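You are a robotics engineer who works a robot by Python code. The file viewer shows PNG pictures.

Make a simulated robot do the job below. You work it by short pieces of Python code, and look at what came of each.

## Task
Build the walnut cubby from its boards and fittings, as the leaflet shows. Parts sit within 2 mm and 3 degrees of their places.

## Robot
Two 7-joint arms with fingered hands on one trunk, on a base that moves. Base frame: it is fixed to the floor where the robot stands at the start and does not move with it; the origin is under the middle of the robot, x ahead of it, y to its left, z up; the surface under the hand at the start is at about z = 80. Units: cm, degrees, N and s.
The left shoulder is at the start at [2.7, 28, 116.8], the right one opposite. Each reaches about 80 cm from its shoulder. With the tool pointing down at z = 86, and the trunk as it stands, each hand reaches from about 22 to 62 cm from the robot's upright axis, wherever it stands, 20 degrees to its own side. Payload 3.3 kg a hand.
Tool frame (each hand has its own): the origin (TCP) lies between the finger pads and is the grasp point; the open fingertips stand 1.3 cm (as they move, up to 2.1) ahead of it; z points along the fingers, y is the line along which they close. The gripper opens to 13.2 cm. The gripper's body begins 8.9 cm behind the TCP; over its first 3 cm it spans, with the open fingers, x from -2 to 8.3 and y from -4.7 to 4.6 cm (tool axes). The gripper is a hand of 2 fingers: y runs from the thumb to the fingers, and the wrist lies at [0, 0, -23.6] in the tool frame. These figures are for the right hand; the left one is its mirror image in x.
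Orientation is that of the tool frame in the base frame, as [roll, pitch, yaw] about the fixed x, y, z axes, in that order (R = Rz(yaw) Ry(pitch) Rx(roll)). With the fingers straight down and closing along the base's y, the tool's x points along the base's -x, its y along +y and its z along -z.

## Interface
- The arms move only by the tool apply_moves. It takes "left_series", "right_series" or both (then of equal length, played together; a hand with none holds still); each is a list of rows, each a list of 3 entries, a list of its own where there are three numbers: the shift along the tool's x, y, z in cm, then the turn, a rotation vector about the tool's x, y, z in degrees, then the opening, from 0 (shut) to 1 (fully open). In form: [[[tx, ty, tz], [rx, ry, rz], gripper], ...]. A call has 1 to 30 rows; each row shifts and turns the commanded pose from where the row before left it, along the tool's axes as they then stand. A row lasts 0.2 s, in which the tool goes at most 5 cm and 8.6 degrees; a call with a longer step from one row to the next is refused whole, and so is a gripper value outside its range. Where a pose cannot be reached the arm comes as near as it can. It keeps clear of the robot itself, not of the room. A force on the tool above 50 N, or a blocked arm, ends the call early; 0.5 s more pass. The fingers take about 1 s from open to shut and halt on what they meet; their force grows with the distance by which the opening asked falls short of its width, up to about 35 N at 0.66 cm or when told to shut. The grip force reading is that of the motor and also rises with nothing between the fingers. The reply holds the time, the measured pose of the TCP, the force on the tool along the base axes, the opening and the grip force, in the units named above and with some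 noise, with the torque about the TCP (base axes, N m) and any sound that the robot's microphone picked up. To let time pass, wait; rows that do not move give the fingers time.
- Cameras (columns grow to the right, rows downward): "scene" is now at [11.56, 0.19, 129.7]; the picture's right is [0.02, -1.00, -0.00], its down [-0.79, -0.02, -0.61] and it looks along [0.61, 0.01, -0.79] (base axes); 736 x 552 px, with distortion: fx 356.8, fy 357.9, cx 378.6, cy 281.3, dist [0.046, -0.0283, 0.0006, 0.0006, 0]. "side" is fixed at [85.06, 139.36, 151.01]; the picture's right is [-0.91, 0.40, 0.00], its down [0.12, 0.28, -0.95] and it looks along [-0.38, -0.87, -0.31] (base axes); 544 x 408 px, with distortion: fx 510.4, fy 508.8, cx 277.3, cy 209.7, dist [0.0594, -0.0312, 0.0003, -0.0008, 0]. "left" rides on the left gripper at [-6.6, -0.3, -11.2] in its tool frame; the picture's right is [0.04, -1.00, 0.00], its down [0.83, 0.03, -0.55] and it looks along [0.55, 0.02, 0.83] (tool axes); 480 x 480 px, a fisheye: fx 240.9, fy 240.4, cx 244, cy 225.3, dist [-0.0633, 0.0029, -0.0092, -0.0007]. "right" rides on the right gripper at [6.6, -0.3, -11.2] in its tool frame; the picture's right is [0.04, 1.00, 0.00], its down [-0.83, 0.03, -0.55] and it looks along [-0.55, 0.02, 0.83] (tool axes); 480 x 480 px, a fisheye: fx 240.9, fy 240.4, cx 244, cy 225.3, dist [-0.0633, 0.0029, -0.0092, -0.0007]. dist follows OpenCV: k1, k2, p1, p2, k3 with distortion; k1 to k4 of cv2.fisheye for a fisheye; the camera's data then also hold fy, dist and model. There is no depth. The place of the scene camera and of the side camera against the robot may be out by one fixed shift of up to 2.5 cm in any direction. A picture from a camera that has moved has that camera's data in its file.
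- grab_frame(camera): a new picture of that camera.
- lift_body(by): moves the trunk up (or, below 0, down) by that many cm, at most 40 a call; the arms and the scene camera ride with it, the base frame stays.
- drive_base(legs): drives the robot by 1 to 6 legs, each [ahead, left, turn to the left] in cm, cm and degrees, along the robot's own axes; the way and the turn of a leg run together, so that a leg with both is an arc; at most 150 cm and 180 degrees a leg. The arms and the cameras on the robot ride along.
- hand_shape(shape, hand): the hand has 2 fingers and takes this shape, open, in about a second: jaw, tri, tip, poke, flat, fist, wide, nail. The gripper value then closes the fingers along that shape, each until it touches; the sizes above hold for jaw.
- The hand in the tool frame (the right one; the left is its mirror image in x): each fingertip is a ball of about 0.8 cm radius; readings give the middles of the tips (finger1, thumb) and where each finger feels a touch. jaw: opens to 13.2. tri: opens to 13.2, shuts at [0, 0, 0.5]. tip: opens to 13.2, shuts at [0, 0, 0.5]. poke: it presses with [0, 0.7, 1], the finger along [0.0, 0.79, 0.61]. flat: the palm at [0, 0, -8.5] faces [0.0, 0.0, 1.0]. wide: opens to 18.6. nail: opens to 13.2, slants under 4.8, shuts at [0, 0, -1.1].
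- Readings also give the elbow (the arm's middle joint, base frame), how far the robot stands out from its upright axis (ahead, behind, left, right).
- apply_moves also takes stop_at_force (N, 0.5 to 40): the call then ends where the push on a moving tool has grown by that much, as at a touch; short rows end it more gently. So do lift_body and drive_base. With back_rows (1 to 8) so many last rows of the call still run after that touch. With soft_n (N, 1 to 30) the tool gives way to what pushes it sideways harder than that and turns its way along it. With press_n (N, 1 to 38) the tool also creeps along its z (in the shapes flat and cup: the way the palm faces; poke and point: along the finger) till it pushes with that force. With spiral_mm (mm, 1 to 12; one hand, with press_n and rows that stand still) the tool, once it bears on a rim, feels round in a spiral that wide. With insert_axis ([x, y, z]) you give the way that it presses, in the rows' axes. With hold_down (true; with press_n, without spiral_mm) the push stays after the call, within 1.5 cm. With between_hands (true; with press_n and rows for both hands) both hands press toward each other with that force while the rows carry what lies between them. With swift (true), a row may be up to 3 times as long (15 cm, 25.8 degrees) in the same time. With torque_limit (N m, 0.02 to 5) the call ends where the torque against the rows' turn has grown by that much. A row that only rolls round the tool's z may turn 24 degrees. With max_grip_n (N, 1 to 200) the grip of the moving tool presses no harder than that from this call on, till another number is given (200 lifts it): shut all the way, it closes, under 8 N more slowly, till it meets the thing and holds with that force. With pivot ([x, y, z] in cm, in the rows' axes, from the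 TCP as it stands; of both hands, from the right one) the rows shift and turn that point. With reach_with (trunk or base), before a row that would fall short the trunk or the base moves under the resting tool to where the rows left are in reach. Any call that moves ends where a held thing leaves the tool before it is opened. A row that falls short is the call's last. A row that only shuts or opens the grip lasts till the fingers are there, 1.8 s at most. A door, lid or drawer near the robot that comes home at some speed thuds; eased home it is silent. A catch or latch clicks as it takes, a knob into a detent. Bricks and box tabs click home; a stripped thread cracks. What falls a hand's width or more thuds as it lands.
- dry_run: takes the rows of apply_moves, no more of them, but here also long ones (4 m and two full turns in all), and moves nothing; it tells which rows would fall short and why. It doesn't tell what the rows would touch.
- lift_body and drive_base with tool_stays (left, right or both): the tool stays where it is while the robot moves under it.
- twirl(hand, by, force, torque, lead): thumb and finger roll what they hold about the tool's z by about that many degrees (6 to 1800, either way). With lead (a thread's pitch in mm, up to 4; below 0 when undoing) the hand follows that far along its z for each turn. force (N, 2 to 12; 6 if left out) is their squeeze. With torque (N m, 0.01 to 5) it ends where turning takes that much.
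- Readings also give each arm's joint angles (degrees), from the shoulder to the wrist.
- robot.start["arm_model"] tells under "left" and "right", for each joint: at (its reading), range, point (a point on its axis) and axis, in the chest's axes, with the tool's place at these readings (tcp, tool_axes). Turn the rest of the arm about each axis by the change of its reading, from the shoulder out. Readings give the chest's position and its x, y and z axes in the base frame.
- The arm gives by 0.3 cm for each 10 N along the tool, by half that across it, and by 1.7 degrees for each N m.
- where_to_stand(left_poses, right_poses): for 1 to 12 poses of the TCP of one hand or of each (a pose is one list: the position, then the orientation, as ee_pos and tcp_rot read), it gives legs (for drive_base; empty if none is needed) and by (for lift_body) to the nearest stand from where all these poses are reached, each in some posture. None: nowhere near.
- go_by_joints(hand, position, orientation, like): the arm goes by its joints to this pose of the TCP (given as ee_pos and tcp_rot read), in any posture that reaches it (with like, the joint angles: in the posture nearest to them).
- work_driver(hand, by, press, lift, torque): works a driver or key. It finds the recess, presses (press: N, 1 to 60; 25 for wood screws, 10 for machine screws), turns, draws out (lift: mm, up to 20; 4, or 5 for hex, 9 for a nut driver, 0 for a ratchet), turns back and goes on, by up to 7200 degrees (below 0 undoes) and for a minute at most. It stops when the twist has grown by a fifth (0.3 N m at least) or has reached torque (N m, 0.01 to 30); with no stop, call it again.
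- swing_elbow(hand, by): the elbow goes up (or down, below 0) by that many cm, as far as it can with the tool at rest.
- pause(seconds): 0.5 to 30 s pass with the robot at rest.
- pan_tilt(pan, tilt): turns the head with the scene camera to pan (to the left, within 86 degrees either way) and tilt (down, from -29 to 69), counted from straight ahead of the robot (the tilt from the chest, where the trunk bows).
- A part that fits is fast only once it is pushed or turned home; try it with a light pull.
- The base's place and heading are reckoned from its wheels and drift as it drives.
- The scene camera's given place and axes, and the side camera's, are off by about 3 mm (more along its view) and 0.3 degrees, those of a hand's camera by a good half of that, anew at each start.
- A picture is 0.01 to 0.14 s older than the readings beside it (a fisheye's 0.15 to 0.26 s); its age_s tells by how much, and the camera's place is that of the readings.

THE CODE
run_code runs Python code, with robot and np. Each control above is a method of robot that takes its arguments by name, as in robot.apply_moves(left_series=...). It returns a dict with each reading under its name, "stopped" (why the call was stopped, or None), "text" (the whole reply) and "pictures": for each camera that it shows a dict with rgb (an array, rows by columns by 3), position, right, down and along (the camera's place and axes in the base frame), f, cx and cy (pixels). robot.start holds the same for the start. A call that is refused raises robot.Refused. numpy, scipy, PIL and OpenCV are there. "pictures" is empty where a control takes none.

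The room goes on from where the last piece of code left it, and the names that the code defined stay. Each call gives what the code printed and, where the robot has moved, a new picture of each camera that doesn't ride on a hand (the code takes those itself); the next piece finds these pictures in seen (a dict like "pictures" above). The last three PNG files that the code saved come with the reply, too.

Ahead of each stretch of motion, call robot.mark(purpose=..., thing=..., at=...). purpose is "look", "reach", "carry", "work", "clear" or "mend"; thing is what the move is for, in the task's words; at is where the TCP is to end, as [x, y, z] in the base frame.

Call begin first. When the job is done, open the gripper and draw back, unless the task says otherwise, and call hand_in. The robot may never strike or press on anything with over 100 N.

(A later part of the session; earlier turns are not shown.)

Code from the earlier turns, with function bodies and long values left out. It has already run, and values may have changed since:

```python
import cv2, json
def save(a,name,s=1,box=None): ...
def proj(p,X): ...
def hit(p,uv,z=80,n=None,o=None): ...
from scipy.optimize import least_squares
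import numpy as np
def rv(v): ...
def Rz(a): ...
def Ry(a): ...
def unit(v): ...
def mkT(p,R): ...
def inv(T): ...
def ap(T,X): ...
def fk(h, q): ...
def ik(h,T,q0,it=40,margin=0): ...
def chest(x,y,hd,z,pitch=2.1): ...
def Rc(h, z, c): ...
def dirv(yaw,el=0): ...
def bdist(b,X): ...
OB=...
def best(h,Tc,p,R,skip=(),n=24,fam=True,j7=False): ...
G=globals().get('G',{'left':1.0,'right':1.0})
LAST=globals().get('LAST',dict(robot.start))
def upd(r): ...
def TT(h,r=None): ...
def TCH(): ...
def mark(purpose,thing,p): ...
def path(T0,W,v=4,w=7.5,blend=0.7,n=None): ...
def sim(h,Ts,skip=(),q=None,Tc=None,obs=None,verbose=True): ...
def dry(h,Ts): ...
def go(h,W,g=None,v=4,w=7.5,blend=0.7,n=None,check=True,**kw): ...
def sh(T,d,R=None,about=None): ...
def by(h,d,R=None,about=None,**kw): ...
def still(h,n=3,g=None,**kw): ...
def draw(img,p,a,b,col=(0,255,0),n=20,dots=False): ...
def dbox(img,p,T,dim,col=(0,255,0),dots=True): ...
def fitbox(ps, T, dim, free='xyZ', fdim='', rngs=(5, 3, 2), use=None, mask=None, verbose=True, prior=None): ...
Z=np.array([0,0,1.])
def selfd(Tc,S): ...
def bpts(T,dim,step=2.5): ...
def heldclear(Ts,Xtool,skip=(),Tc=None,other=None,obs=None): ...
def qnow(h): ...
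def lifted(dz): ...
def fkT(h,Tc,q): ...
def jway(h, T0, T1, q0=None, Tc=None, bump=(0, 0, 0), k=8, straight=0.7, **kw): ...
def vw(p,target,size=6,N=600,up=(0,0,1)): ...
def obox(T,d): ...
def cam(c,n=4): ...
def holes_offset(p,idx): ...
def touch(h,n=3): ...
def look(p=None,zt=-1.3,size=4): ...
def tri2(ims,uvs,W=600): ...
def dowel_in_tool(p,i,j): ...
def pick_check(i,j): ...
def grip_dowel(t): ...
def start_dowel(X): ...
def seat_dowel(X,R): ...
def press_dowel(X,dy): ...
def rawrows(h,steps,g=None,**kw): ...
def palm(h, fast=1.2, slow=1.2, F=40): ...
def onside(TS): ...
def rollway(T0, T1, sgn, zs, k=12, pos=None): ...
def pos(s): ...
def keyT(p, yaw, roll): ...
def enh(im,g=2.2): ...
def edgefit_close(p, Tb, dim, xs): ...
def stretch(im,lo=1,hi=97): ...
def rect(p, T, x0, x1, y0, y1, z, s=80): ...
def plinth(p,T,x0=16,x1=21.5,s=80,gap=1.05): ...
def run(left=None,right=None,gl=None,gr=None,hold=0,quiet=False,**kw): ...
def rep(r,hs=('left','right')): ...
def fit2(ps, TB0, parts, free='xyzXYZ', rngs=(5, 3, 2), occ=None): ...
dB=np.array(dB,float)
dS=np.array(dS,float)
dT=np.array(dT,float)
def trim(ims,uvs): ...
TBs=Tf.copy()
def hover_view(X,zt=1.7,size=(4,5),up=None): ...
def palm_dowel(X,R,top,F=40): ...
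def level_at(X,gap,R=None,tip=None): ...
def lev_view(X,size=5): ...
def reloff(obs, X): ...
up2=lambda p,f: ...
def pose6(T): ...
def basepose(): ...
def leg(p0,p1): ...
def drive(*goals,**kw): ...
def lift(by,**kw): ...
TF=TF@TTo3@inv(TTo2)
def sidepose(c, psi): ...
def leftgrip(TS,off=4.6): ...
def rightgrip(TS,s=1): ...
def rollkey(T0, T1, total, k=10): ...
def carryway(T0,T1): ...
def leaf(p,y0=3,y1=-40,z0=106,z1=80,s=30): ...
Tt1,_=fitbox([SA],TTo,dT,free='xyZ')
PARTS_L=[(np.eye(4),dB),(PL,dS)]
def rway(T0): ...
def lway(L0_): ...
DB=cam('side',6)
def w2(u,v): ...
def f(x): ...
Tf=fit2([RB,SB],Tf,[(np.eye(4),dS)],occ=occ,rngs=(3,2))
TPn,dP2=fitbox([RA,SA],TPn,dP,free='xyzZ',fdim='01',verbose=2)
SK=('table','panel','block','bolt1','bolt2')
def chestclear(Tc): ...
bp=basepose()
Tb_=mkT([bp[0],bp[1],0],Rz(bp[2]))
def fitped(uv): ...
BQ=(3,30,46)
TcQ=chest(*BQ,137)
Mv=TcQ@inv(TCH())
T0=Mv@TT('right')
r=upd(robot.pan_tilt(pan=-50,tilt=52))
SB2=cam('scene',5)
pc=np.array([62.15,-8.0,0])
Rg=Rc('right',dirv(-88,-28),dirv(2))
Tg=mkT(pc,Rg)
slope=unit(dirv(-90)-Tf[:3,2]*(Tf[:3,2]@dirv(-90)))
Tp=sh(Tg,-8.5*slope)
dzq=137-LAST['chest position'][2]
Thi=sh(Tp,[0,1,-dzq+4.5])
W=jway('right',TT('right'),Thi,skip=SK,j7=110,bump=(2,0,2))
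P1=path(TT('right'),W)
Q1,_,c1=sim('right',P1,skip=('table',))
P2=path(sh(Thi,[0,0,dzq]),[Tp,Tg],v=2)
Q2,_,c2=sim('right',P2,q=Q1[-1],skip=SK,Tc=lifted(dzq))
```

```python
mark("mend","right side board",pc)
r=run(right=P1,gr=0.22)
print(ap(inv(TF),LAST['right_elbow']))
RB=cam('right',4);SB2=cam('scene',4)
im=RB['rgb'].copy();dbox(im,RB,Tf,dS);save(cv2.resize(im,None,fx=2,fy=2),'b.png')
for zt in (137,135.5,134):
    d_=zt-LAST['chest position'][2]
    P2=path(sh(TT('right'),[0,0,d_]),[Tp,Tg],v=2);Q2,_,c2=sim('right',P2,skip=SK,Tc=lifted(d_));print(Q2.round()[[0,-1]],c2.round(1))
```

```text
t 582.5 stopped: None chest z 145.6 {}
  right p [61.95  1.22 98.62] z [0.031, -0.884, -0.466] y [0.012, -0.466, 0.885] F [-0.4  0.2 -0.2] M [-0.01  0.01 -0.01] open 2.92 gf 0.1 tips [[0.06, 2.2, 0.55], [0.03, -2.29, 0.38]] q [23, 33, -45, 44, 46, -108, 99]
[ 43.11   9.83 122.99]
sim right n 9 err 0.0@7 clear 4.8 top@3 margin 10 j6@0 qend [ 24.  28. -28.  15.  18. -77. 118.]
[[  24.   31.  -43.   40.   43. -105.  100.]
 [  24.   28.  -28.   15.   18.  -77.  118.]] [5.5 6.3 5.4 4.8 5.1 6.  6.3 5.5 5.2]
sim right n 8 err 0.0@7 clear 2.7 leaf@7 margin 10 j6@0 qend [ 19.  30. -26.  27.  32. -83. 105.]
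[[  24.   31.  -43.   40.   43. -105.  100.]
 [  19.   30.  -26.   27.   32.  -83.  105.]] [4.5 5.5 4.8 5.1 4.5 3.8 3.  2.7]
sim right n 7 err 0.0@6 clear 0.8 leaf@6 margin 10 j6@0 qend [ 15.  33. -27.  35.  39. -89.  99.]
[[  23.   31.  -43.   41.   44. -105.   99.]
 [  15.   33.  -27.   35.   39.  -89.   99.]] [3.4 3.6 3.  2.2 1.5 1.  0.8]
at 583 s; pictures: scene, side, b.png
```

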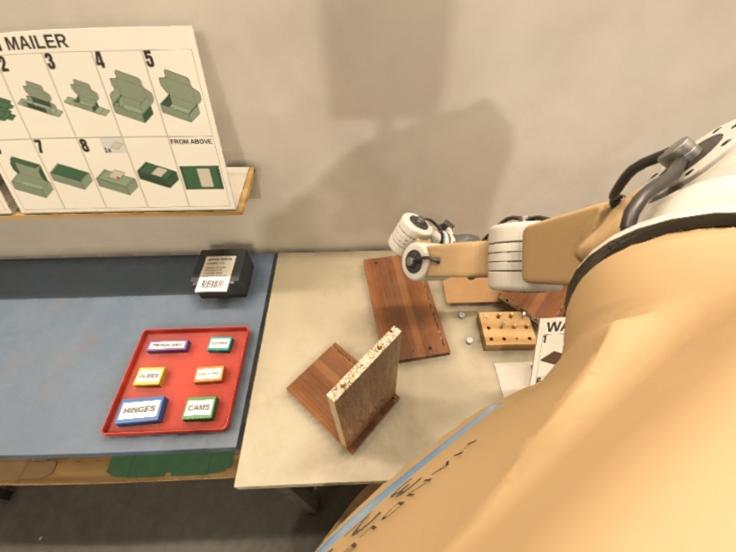

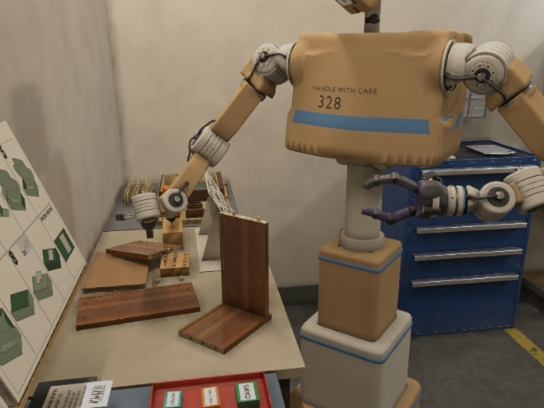

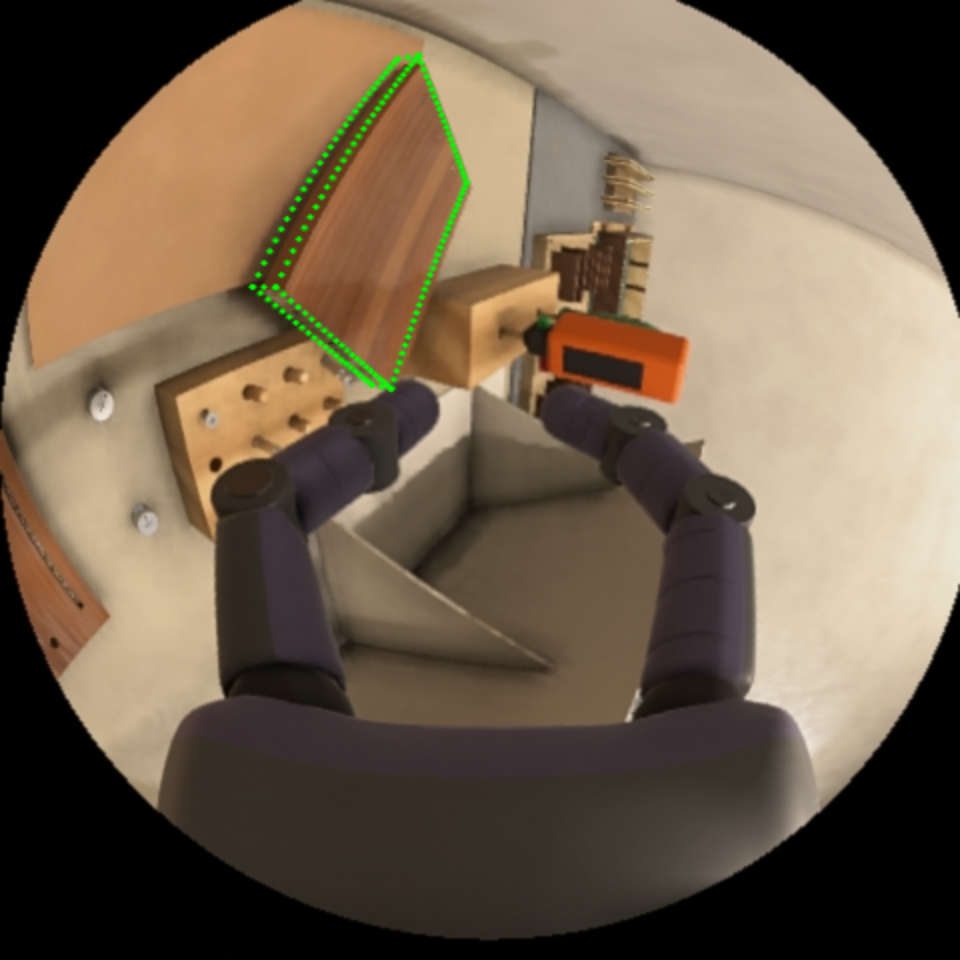

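```python
def onplane(p,uv,X0,n):
    s_=least_squares(lambda x:np.r_[proj(p,x)-np.array(uv),10*((x-X0)@n)],np.array(X0,float)+0.01);return s_.x
T=TT('right')
for uv in [(250,483),(720,497),(357,417),(632,423)]:
    print(ap(inv(T),onplane(RB,(uv[0]/2,uv[1]/2),ap(T,[1.1,0,-3]),T[:3,0])))
r=lift(136.6-LAST['chest position'][2]);rep(r,'right');print(ap(inv(TF),LAST['right_elbow']))
RB2=cam('right',5)
Tf2=fit2([RB2,RB],Tf,[(np.eye(4),dS)],free='xyz',occ=[OB['holder']],rngs=(6,4,2))
im=RB2['rgb'].copy();dbox(im,RB2,Tf2,dS);dbox(im,RB2,TPn,dP2,(255,255,0))
for a,b in (([60,-8.4,83.1],[60.3,4,83.1]),): draw(im,RB2,np.array(a),np.array(b),(0,255,255),dots=True)
save(cv2.resize(im,None,fx=2,fy=2),'b.png')
```

```text
[ 1.1  -4.85 -4.51]
[ 1.1   4.67 -4.53]
[ 1.1  -3.13 -1.86]
[ 1.1   3.41 -1.71]
chest [9.85, 28.28, 136.78] None
t 584.2 stopped: None chest z 136.78 {}
  right p [62.24  1.3  89.68] z [0.032, -0.884, -0.466] y [0.011, -0.466, 0.885] F [-0.1  0.5  0.1] M [-0.04 -0.01  0.01] open 2.92 gf 0.0 tips [[0.06, 2.2, 0.55], [0.03, -2.29, 0.38]] q [27, 27, -45, 30, 61, -102, 83]
[ 42.5   13.84 113.86]
fit2 n 282 mad 0.43 shift [-0.29 -0.31  0.28] turn [0. 0. 0.]
at 584 s; pictures: scene, side, b.png
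```

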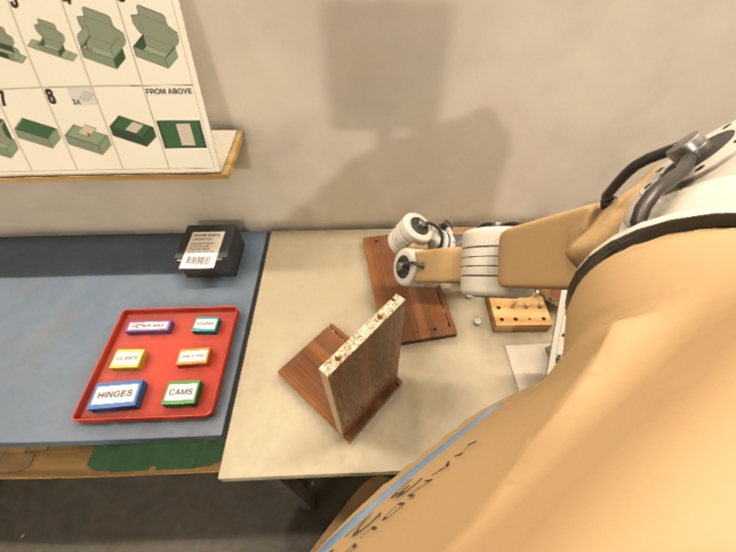

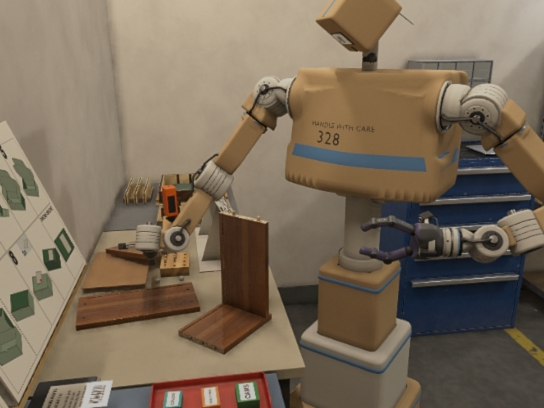

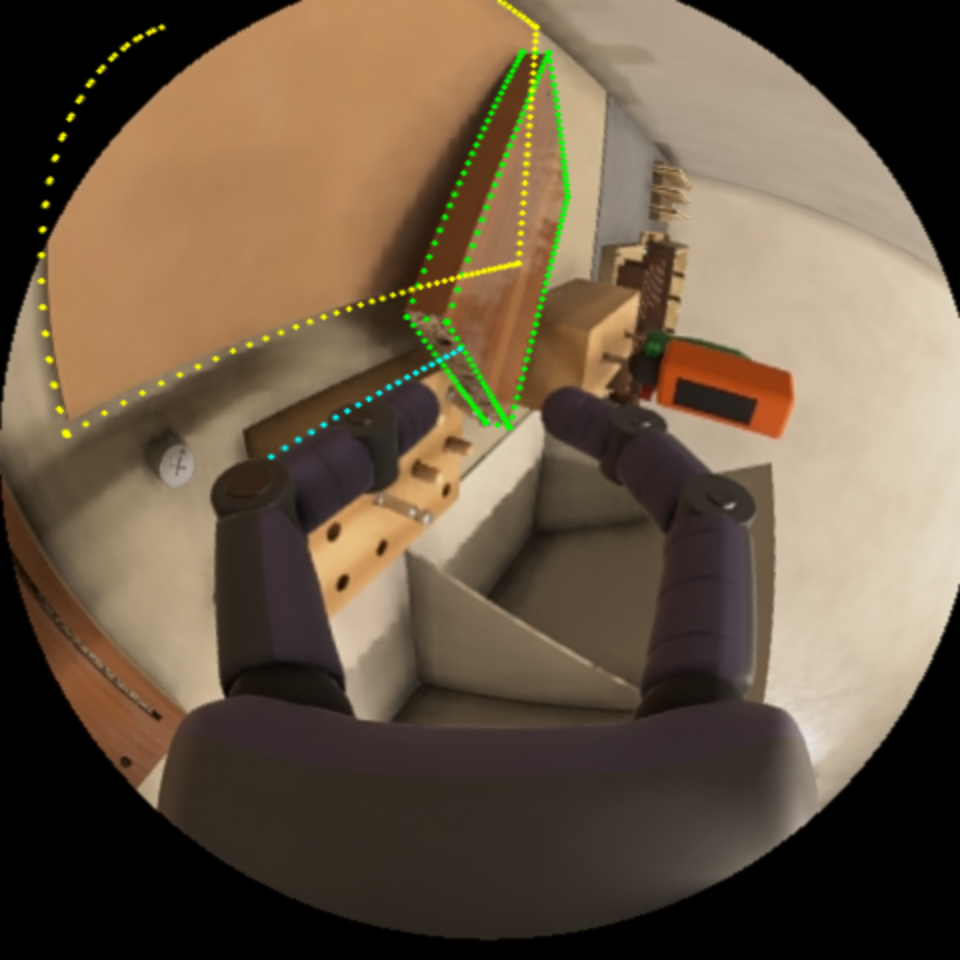

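```python
for uv,z in [((246,432),80.28),((440,347),80.28),((72,417),82.0),((400,295),82.0),((72,417),81.5),((400,295),81.5)]:
    print(uv,z,hit(RB2,(uv[0]/2,uv[1]/2),z).round(2))
print('panel corner',trim([RB2,RB],[(72/2,417/2),(34/2,367/2)]))
pc=np.array([61.95,-8.2,0]);pc[2]=(Tf2[:3,2]@ap(Tf2,[0,0,0.8])-Tf2[:2,2]@pc[:2])/Tf2[2,2];print(pc,ap(inv(Tf2),pc))
Tg=mkT(pc,Rg);Tp=sh(Tg,-8.0*slope)
FJ=np.array([[0,-2.29,0.4],[0,-3.2,-1.85],[0,-4.85,-4.5],[0,-3,-11],[0,2.2,0.55]]);FR=np.array([0.8,1.0,1.15,1.2,0.8])
for T in (Tp,sh(Tg,-4*slope),Tg):
    X=ap(T,FJ);print(X.round(1).tolist(),'board',(bdist(obox(Tf2,dS),X)-FR).round(2),'table',(X[:,2]-FR-80.28).round(2))
print(dry('right',path(TT('right'),[Tp,Tg],v=2)))
```

```text
(246, 432) 80.28 [59.87  3.06 80.28]
(440, 347) 80.28 [ 58.71 -11.01  80.28]
(72, 417) 82.0 [64.37  9.98 82.  ]
(400, 295) 82.0 [63.45 -4.91 82.  ]
(72, 417) 81.5 [64.21  9.92 81.5 ]
(400, 295) 81.5 [63.25 -5.56 81.5 ]
panel corner (array([64.12,  9.98, 81.36]), [array([-0.9,  1.3]), array([ 0.5, -0.8])])
[61.95 -8.2  84.22] [2.94 9.46 0.8 ]
[[61.9, 0.4, 83.3], [61.8, 2.8, 83.6], [61.7, 5.9, 83.4], [61.6, 10.8, 88.0], [62.0, -1.8, 87.2]] board [ 2.38  4.27  7.15 12.25  1.15] table [2.24 2.29 1.93 6.56 6.13]
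[[61.9, -3.5, 82.7], [61.8, -1.1, 82.9], [61.7, 2.0, 82.7], [61.6, 6.9, 87.4], [62.0, -5.8, 86.6]] board [0.7  1.39 3.63 8.31 0.31] table [1.58 1.63 1.27 5.91 5.48]
[[61.9, -7.5, 82.0], [61.8, -5.1, 82.3], [61.7, -2.0, 82.0], [61.6, 2.9, 86.7], [62.0, -9.7, 85.9]] board [0.7  0.64 1.48 4.46 0.31] table [0.93 0.98 0.62 5.25 4.82]
every row is in reach
right fingertips at the last pose, as now bent (base frame): [[59.0, -22.4, 85.8], [59.4, -20.3, 81.9]]
at 584 s; pictures: scene, side
```

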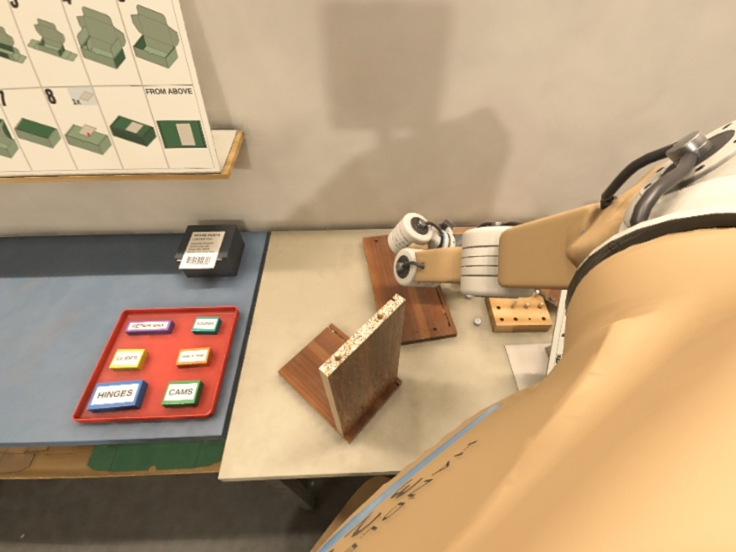

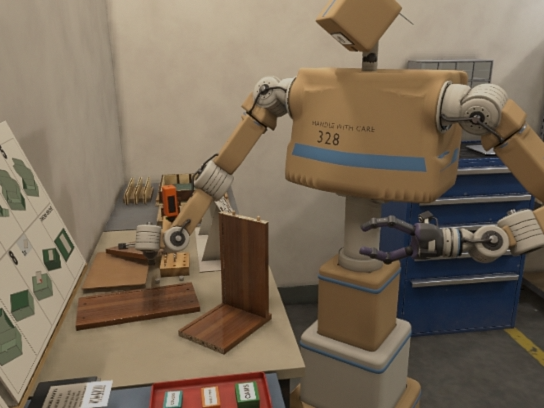

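```python
Tg=sh(Tg,[0,0,0.18]);Tp=sh(Tp,[0,0,0.18])
r=go('right',[Tp,Tg],v=1.5,blend=0.25,stop_at_force=5,check=False);print(ap(inv(TF),LAST['right_elbow']))
RB3=cam('right',5)
Tf3=fit2([RB3],Tf2,[(np.eye(4),dS)],free='xyz',occ=[OB['holder']],rngs=(6,4,2))
print('TCP in board',ap(inv(Tf3),TT('right')[:3,3]))
im=RB3['rgb'].copy();dbox(im,RB3,Tf3,dS);save(cv2.resize(im,None,fx=2,fy=2),'b.png')
```

```text
t 589.5 stopped: None chest z 136.79 {}
  right p [61.76 -8.13 84.28] z [0.027, -0.882, -0.471] y [0.02, -0.471, 0.882] F [-0.1 -0.1  0.3] M [0.01 0.01 0.03] open 2.92 gf 0.1 tips [[0.06, 2.2, 0.55], [0.03, -2.29, 0.38]] q [21, 28, -24, 20, 35, -78, 102]
[ 41.76  11.28 113.32]
fit2 n 115 mad 0.40 shift [ 0.21  0.11 -0.17] turn [0. 0. 0.]
TCP in board [2.65 9.2  1.04]
at 590 s; pictures: scene, side, b.png
```

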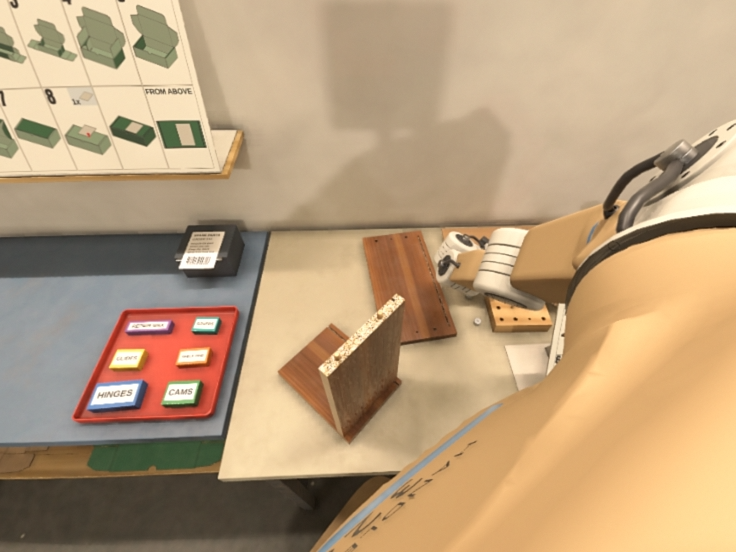

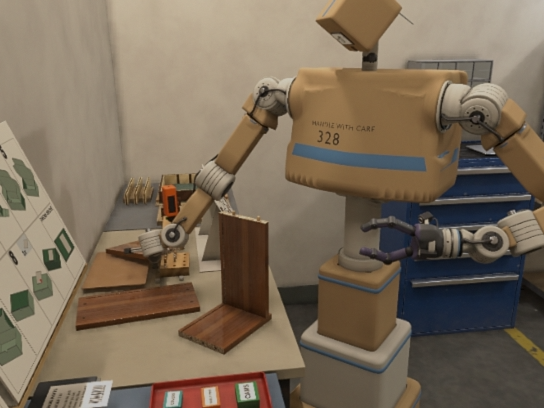

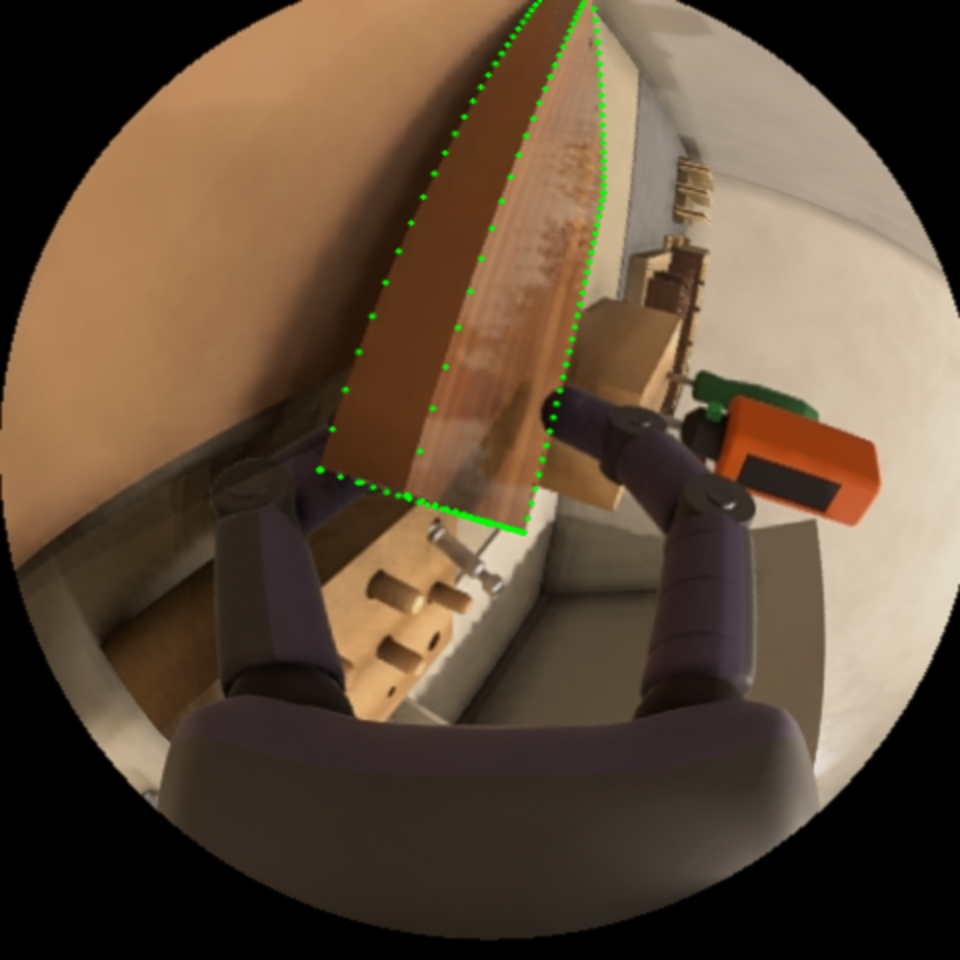

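```python
r=by('right',0.8*slope+[0.3,0,-0.1],n=2,check=False,stop_at_force=5,quiet=True)
r=still('right',1,g=0,max_grip_n=200)
T=TT('right')
r=go('right',[sh(T,[0.6,-0.1,2]),sh(T,[1.0,0.8,7])],v=1.2,check=False,stop_at_force=12);print(ap(inv(TF),LAST['right_elbow']))
RB3=cam('right',3);DB=cam('side',3)
save(up2(RB3,2),'b.png');save(vw(DB,[64,-10,86],45,800)['rgb'],'a.png')
```

```text
t 592.3 stopped: None chest z 136.79 {'left_mean force': [-0.03, -0.14, 0.06], 'right_mean force': [-0.01, -0.53, -0.04], 'right_touch': [[0.13, 0.95, 0.67], [-0.05, -0.81, 0.13]]}
  right p [62.18 -8.89 84.11] z [0.029, -0.884, -0.466] y [0.021, -0.466, 0.885] F [ 0.1 -1.   0.6] M [-0.27 -0.05  0.02] open 1.45 gf 34.8 tips [[-0.05, 1.31, 0.43], [0.03, -1.27, 0.39]] q [23, 28, -24, 16, 29, -76, 108]
t 596.4 stopped: None chest z 136.78 {'right_touch': [[-0.03, 0.97, 0.59], [-0.04, -0.62, 0.25]]}
  right p [63.19 -8.22 91.09] z [0.029, -0.882, -0.471] y [0.02, -0.471, 0.882] F [ 0.7  0.1 -3.1] M [ 0.15  0.05 -0.04] open 1.39 gf 35.1 tips [[0.04, 1.37, 0.58], [0.01, -1.11, 0.21]] q [15, 38, -34, 42, 64, -98, 74]
[ 42.69   6.09 114.08]
at 596 s; pictures: scene, side, b.png, a.png
```

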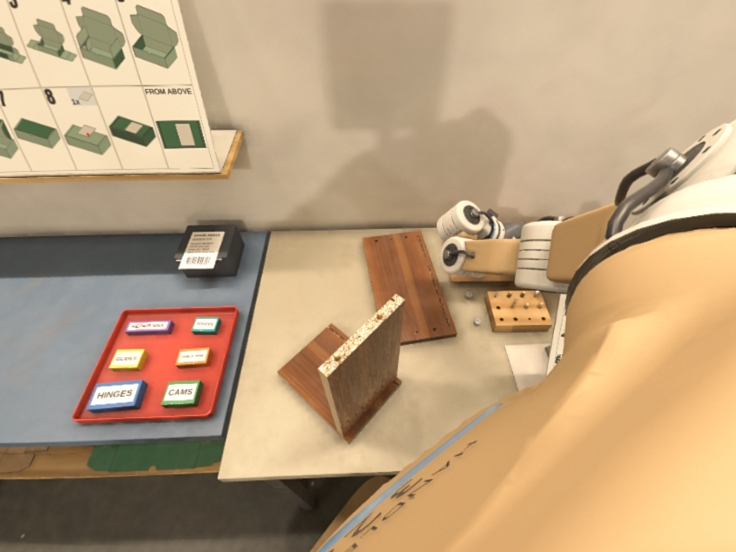

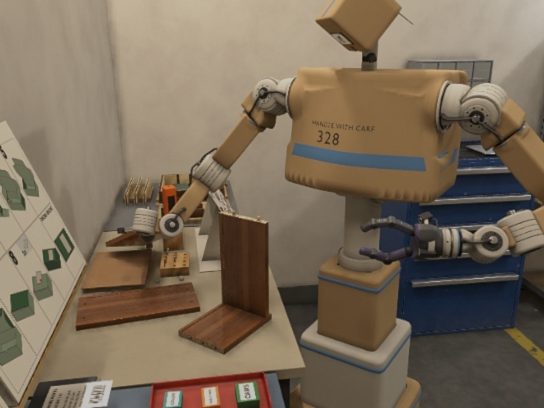

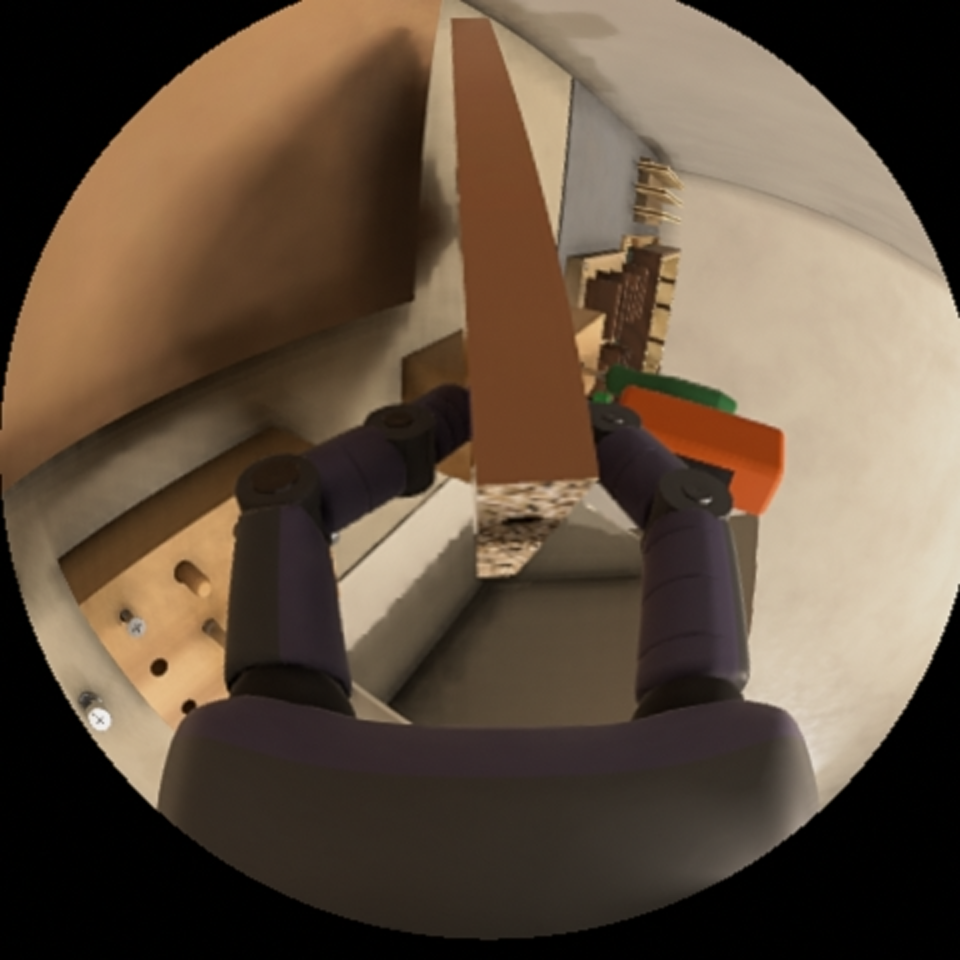

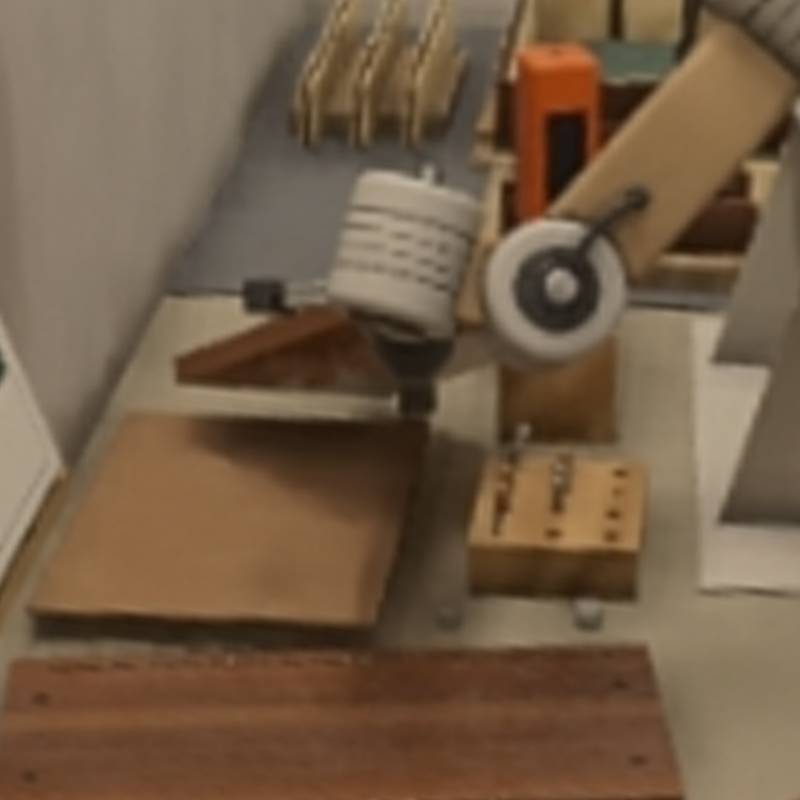

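```python
T=TT('right');RB3=cam('right',5)
a_=46;x_=np.array([np.sin(np.radians(a_)),0,np.cos(np.radians(a_))]);R_=np.c_[x_,np.cross([0,1,0],x_),[0,1,0]]
HS=mkT(-R_@[3.3,8.9,0.8]+[0,0.1,0],R_)
def fithand(p,T0,pts):
    # pts: (board point, uv)
    f=lambda x:np.r_[np.concatenate([proj(p,ap(sh(T0,x[:3],rv(x[3:]),p['TR'][:3,3]),c))-np.array(u)/2 for c,u in pts]),x*0.3]
    s_=least_squares(f,np.zeros(6));print(s_.fun.round(1));return sh(T0,s_.x[:3],rv(s_.x[3:]),p['TR'][:3,3])
Tf4=fithand(RB3,T@HS,[([0,15,0],(476,484)),([0,15,1.6],(598,479)),([20,15,0],(451,18)),([20,15,1.6],(490,18)),([0,0,0],(477,578)),([0,0,1.6],(517,574))])
HS=inv(T)@Tf4;print(HS,ap(inv(HS),[0,0,0.4]))
BW=(3,22,25)
Rh=mkT([55,30,106],Rc('right',-Z,dirv(135)))
W=[sh(T,[0,3,5]),mkT([62.5,4,103],Rc('right',dirv(-80,-60),dirv(10))),mkT([60.5,17,106],Rc('right',-Z,dirv(65))),Rh]
B3=path(T,W,w=7);Q,_,c_=sim('right',B3,skip=('panel','block','bolt1','bolt2'));print(Q.round()[::3],c_.round(1))
heldclear(B3,bpts(HS,dS));print(dry('right',B3))
```

```text
[-0.1  0.8 -0.  -0.8  0.5  0.2 -0.2 -0.3  0.7 -0.5 -0.9  0.3 -0.   0.   0.1  0.8  2.5 -2. ]
[[ 0.59  0.81  0.07 -9.22]
 [-0.09 -0.02  1.   -0.04]
 [ 0.8  -0.59  0.06  2.33]
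 [ 0.    0.    0.    1.  ]] [3.85 8.58 0.55]
sim right n 27 err 9.5@25 clear 2.5 leaf@0 margin 1 j6@1 qend [   1.    8.    6.  124.   13. -114.  -17.]
[[  17.   40.  -40.   44.   68. -104.   72.]
 [  -7.   41.   10.   93.   -7. -114.  120.]
 [ -11.   34.   20.  111.   13. -114.   92.]
 [  -4.   18.   33.  118.   -7. -114.   78.]
 [  -4.   17.   26.  121.   13. -114.   50.]
 [   4.    0.   38.  123.   -7. -114.   36.]
 [  -1.    7.   21.  125.   13. -114.   17.]
 [   2.   -3.   26.  125.   -7. -114.    8.]
 [   0.    8.    8.  125.   13. -114.  -11.]] [2.5 3.3 3.7 3.3 3.8 2.9 3.5 3.  3.3 3.8 3.7 5.3 4.8 7.3 6.5 5.5 7.3 4.4 6.7 3.8 6.  3.3 5.1 3.  3.9 2.7 3.3]
held {'table': (2.1, 0), 'drv': (3.6, 0), 'holder': (1.3, 0), 'block': (5.9, 9), 'top': (4.9, 12), 'panel': (2.1, 0), 'bolt2': (4.6, 4)}
right hand would fall short: row 26 (row 26: the arm would meet the robot's body; short by 1.1 cm and 6.0 degrees; another posture of the arm reaches the last pose; with reach_with the robot looks for a place from which the rows are in reach)
right fingertips at the last pose, as now bent (base frame): [[61.5, 18.6, 105.5], [59.4, 17.2, 105.8]]
at 596 s; pictures: scene, side
```

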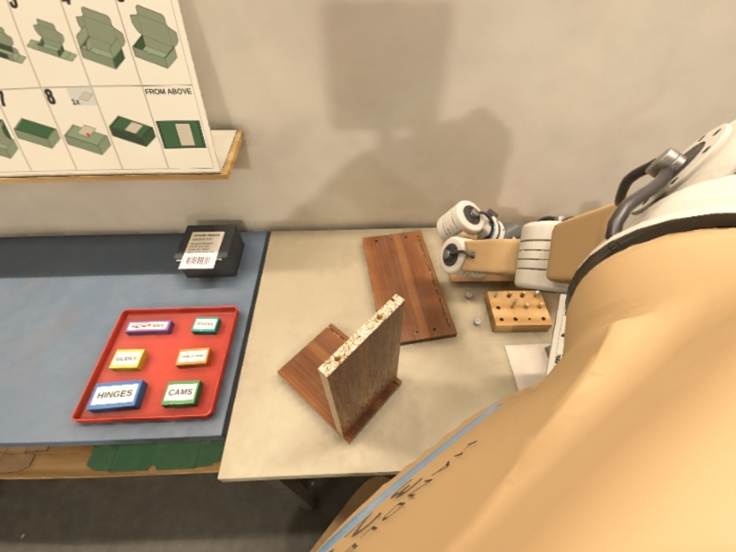

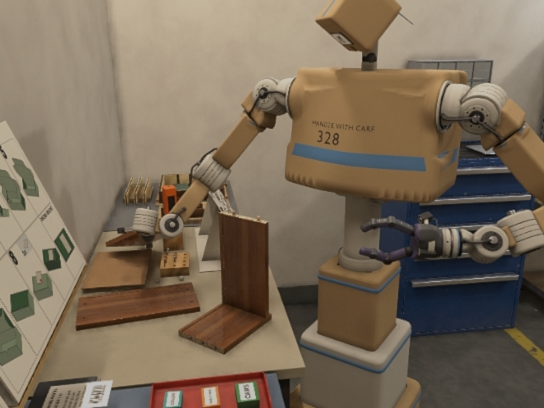

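```python
T=TT('right')
for dzz in (0,9):
    Tc=lifted(dzz);T0=sh(T,[0,0,dzz]);T1=sh(T0,[0,3,2.5 if dzz==0 else 0])
    q1=sim('right',[T1],Tc=Tc,verbose=False)[0][-1]
    Rh_=sh(Rh,[0,0,dzz*0.5]);qg=ik('right',inv(Tc)@Rh_,[100,50,-110,90,-65,10,90],40)[0][0];print('goal',qg.round())
    f=np.arange(1,9)/8;W=fkT('right',Tc,q1+f[:,None]*(qg-q1));print(np.array([w[:3,3] for w in W]).round(1).tolist())
    for w,s_ in zip(W,f): w[:3,3]=0.4*w[:3,3]+0.6*(T1[:3,3]*(1-s_)+Rh_[:3,3]*s_)+np.sin(np.pi*s_)*np.array([1,0,2])
    W[-1]=Rh_
    B3=path(T0,[T1]+W,w=7);Q,_,c_=sim('right',B3,skip=('panel','block','bolt1','bolt2'),Tc=Tc);print(Q.round()[::3],c_.round(1))
    heldclear(B3,bpts(HS,dS),Tc=Tc)
    if dzz==0: print(dry('right',B3));B30=B3
```

```text
goal [ 101.   53. -107.  105.  -80.    4.  142.]
[[74.7, 3.7, 98.4], [83.0, 16.3, 103.2], [85.5, 30.3, 107.1], [82.2, 42.0, 109.0], [75.0, 48.4, 108.5], [66.8, 47.9, 106.4], [59.9, 41.0, 104.9], [55.0, 30.0, 106.0]]
sim right n 30 err 3.4@17 clear 2.6 leaf@0 margin 1 j3@2 qend [ 118.   47. -135.  107.  -62.   11.  147.]
[[  17.   38.  -40.   43.   67. -102.   74.]
 [  19.   52.  -59.   72.   52. -114.   95.]
 [  30.   60.  -79.   89.   45. -109.  106.]
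 [  48.   66. -103.  102.   29. -101.  123.]
 [  81.   66. -138.  112.    3.  -92.  150.]
 [  97.   60. -146.  119.  -27.  -84.  171.]
 [  92.   78. -146.  123.   32.  -52.   97.]
 [ 109.   82. -140.  124.  -15.  -36.  116.]
 [ 117.   70. -136.  120.  -43.  -17.  133.]
 [ 119.   54. -135.  112.  -58.    2.  144.]] [ 2.6  3.7  3.9  4.5  5.3  6.   6.6  7.   6.1  5.3  4.8  4.7  4.9  5.3  5.2  5.4  5.8  6.6  9.7 10.9 11.  10.8 10.9 11.1 11.2 10.5  9.7  8.9  8.3  8.1]
held {'wall': (-3.7, 12), 'table': (1.7, 0), 'drv': (4.0, 0), 'holder': (1.5, 0), 'panel': (1.7, 0), 'bolt2': (4.5, 0)}
every row is in reach
right fingertips at the last pose, as now bent (base frame): [[61.5, 18.6, 105.5], [59.4, 17.2, 105.8]]
goal [  95.   52. -109.  102.  -74.   -0.  140.]
[[75.4, 5.0, 104.1], [83.3, 18.4, 108.8], [85.2, 32.3, 112.9], [81.5, 43.3, 114.9], [74.3, 49.0, 114.3], [66.5, 48.0, 112.1], [59.8, 41.0, 110.1], [55.0, 30.0, 110.5]]
sim right n 29 err 0.0@12 clear 8.5 leaf@0 margin 1 j5@6 qend [  96.   52. -111.  102.  -73.    0.  141.]
[[  17.   37.  -37.   41.   65.  -99.   75.]
 [  22.   43.  -64.   56.   78. -108.   71.]
 [  33.   52.  -91.   76.   83. -107.   78.]
 [  47.   57. -114.   91.   82.  -97.   86.]
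 [  57.   60. -128.  102.   79.  -81.   87.]
 [  60.   70. -124.  113.   55.  -62.   93.]
 [  70.   79. -120.  118.   18.  -46.  104.]
 [  82.   79. -113.  119.  -21.  -32.  119.]
 [  91.   69. -110.  114.  -52.  -17.  132.]
 [  96.   54. -111.  104.  -71.   -2.  140.]] [ 8.5  9.2  9.4  9.6  9.8  9.4  9.2  9.2  9.   8.8  8.9  9.2  9.7 10.4 11.2 12.  13.1 14.1 14.2 14.  14.  13.7 12.8 12.  11.2 10.7 10.3 10.1 10. ]
held {'wall': (-3.1, 11), 'drv': (3.9, 0), 'holder': (5.2, 0)}
at 596 s; pictures: scene, side
```

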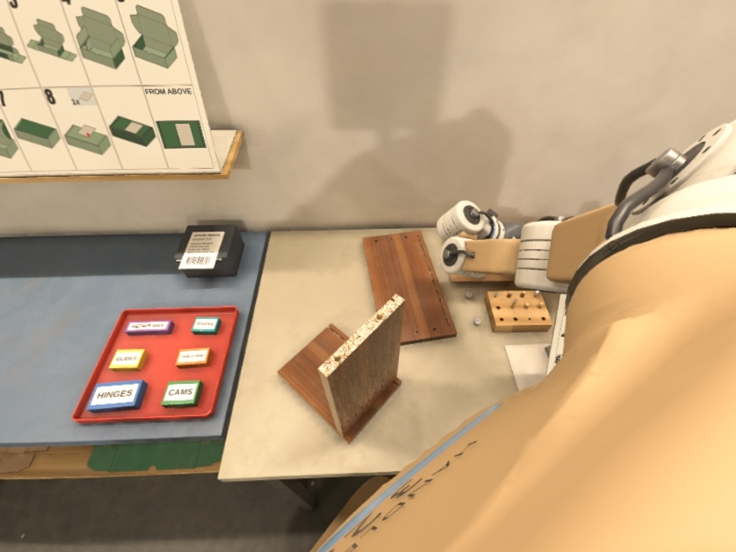

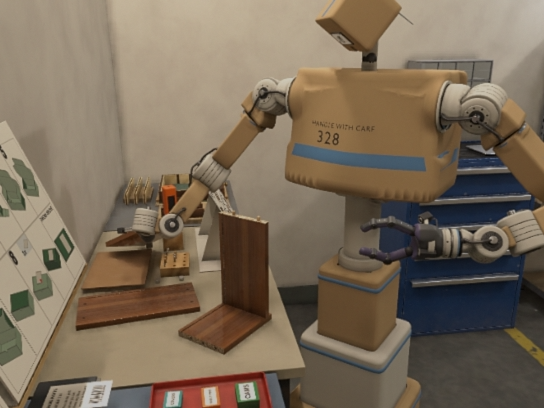

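```python
mark("mend","right side board",Rh[:3,3])
r=lift(9);rep(r,'right')
T0=TT('right');q1=qnow('right');Tc=TCH()
Rh_=sh(Rh,[0,0,7.5]);qg=ik('right',inv(Tc)@Rh_,[100,50,-110,90,-65,10,90],40)[0][0]
f=np.arange(1,9)/8;W=fkT('right',Tc,q1+f[:,None]*(qg-q1))
P=np.array([[62.5,-3,102],[61.5,3,104.5],[61,9,107],[60.5,15,109.5],[59.5,20.5,111.5],[58,25,112.8],[56.5,28,113.3],Rh_[:3,3]])
for w,p_ in zip(W,P): w[:3,3]=p_
W[-1]=Rh_
B3=path(T0,W,w=7);Q,_,c_=sim('right',B3,skip=('panel','block','bolt1','bolt2'));print(Q.round()[::3],c_.round(1))
heldclear(B3,bpts(HS,dS));print(dry('right',B3))
RB3=cam('right',3);im=RB3['rgb'].copy();dbox(im,RB3,T0@HS,dS);save(cv2.resize(im,None,fx=2,fy=2),'b.png')
```

```text
chest [9.8, 28.16, 145.63] None
t 598.1 stopped: None chest z 145.63 {'right_touch': [[0.0, 1.03, 0.52], [0.01, -0.59, 0.26]]}
  right p [63.26 -8.2  99.94] z [0.028, -0.882, -0.471] y [0.021, -0.471, 0.882] F [-0.2  0.4 -3.3] M [ 0.16  0.1  -0.03] open 1.39 gf 35.1 tips [[0.04, 1.37, 0.58], [0.01, -1.11, 0.21]] q [26, 26, -12, 22, 77, -71, 54]
sim right n 32 err 11.8@18 clear 3.0 leaf@4 margin 1 j3@3 qend [  94.   54. -100.  103.  -83.    1.  140.]
[[  23.   26.  -13.   27.   82.  -70.   50.]
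 [  15.   54.  -75.   76.   83. -109.   88.]
 [  41.   63. -124.   99.   65. -104.  132.]
 [  60.   60. -146.  108.   28. -105.  171.]
 [  66.   56. -146.  113.   15. -107.  171.]
 [  78.   59. -146.  126.   -7. -104.  171.]
 [  93.   65. -146.  138.  -31.  -93.  171.]
 [  26.   69.  -47.  143.  -83.  -75.  171.]
 [  12.  100.  -55.  124.   -5.  -10.  105.]
 [  32.   73.  -30.  118.  -77.  -13.  121.]
 [  91.   57.  -96.  105.  -83.   -2.  139.]] [10.2  6.4  5.2  4.   3.   3.1  4.1  5.3  5.   6.1  6.8  6.1  5.7  6.   7.2  8.7  8.6  8.6  8.7  8.9  9.1  9.1 13.1 12.7 12.4 12.2 12.  11.9 11.8 11.8 11.9
 12. ]
held {'wall': (4.9, 4), 'drv': (3.6, 0), 'holder': (5.3, 0)}
every row is in reach
right fingertips at the last pose, as now bent (base frame): [[61.5, 18.6, 113.1], [59.4, 17.2, 113.4]]
at 598 s; pictures: scene, side, b.png
```

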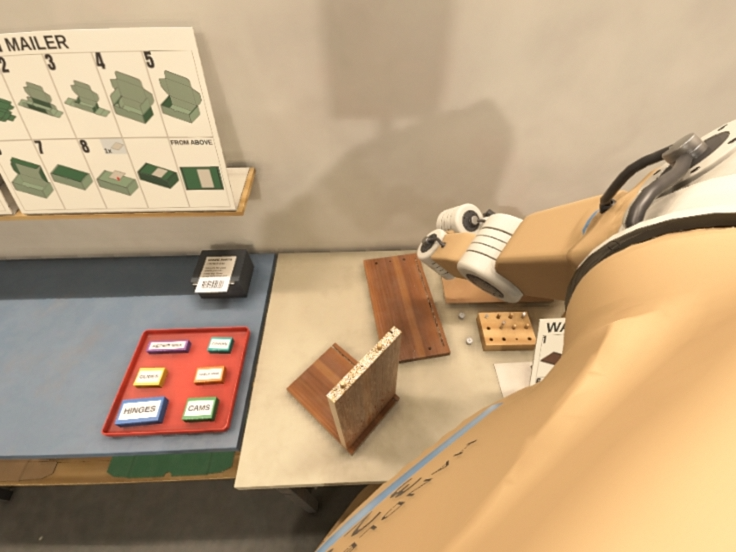

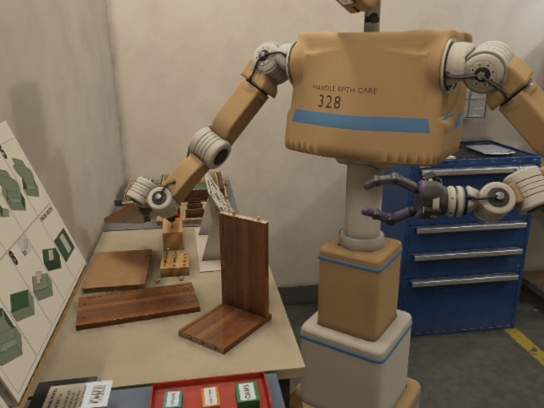

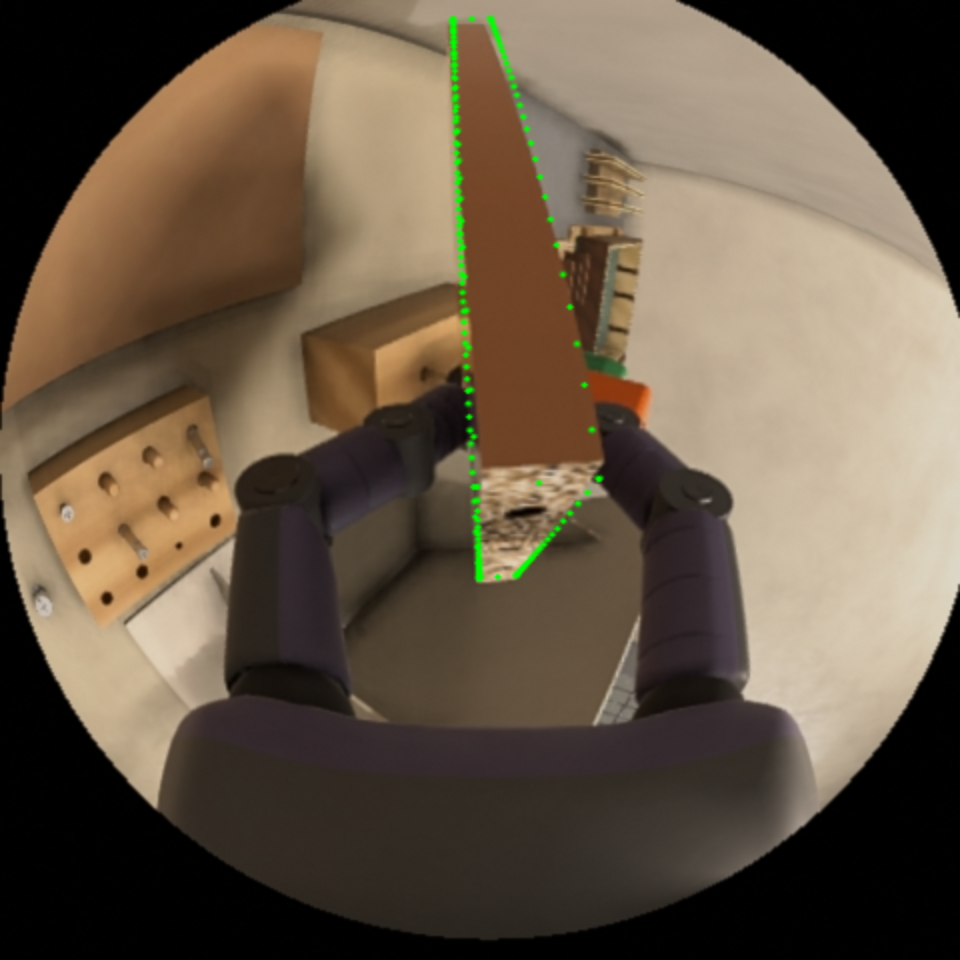

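```python
def cand(spec): return path(T0,[mkT(p,Rc('right',dirv(y,e),dirv(c))) for p,y,e,c in spec]+[Rh_],w=7)
C={'a':[((63,0,102),-65,-35,25),((63,11,105),-35,-50,55),((61,22,110),-5,-72,88)],
   'b':[((63,1,101),-60,-38,30),((63,13,103),-30,-55,60),((60,24,108),0,-76,95)],
   'c':[((63,0,101),-70,-42,20),((64,10,103),-45,-60,45),((62,21,107),-20,-78,80)],
   'd':[((63,1,102),-55,-32,35),((62,13,105),-15,-45,75),((59,24,110),20,-68,110)]}
for k,spec in C.items():
    B=cand(spec);print(k)
    for q0 in (None,[17,37,-37,41,65,-99,75]):
        Q,_,c_=sim('right',B,skip=('panel','block','bolt1','bolt2'),q=q0)
    print(Q.round().astype(int)[::5].tolist());heldclear(B,bpts(HS,dS))
```

```text
a
sim right n 23 err 9.0@22 clear 2.4 self@22 margin 1 j5@2 qend [   3.   -4.   19.  122.   -9. -114.  -11.]
sim right n 23 err 9.0@22 clear 2.4 self@22 margin 1 j5@3 qend [   3.   -4.   19.  122.   -9. -114.  -11.]
[[15, 38, -37, 45, 67, -100, 73], [20, 58, -72, 93, 77, -112, 74], [15, 58, -54, 112, 83, -108, 39], [8, 11, 19, 118, 1, -114, 21], [5, -2, 21, 121, -9, -114, -5]]
held {'wall': (5.4, 3), 'drv': (3.9, 0), 'holder': (5.2, 0)}
b
sim right n 23 err 8.0@22 clear 2.5 self@21 margin 1 j5@3 qend [   4.    3.   11.  121.    4. -114.  -15.]
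sim right n 23 err 8.0@22 clear 2.5 self@21 margin 1 j5@4 qend [   4.    3.   11.  121.    4. -114.  -15.]
[[15, 38, -36, 45, 66, -99, 73], [16, 54, -67, 88, 83, -108, 67], [7, 49, -41, 106, 83, -102, 30], [7, 25, -2, 113, 38, -114, 8], [6, 4, 13, 119, 4, -114, -8]]
held {'wall': (5.5, 3), 'drv': (3.9, 0), 'holder': (5.0, 0), 'top': (5.7, 10), 'panel': (4.9, 9)}
c
sim right n 23 err 8.8@22 clear 2.3 self@21 margin 1 j5@3 qend [   2.    4.    9.  122.    7. -114.  -16.]
sim right n 23 err 8.8@22 clear 2.3 self@21 margin 1 j5@4 qend [   2.    4.    9.  122.    7. -114.  -16.]
[[15, 38, -35, 45, 67, -99, 72], [11, 51, -47, 87, 83, -111, 55], [10, 45, -28, 100, 80, -114, 21], [12, 6, 27, 110, -13, -114, 27], [4, 5, 11, 120, 7, -114, -9]]
held {'wall': (5.8, 3), 'drv': (3.9, 0), 'holder': (4.9, 0), 'top': (5.3, 10), 'panel': (4.2, 7)}
d
sim right n 23 err 8.6@22 clear 3.0 self@22 margin 1 j5@3 qend [   4.   -2.   18.  121.   -7. -114.  -12.]
sim right n 23 err 8.6@22 clear 3.0 self@22 margin 1 j5@11 qend [   4.   -2.   18.  121.   -7. -114.  -12.]
[[15, 38, -37, 44, 66, -99, 73], [26, 58, -90, 89, 80, -110, 82], [27, 65, -92, 115, 81, -92, 64], [1, 45, -27, 124, 82, -103, -8], [6, -1, 21, 122, -7, -114, -8]]
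held {'wall': (5.2, 3), 'drv': (3.8, 0), 'holder': (5.2, 0)}
at 598 s; pictures: none, as the robot has not moved
```

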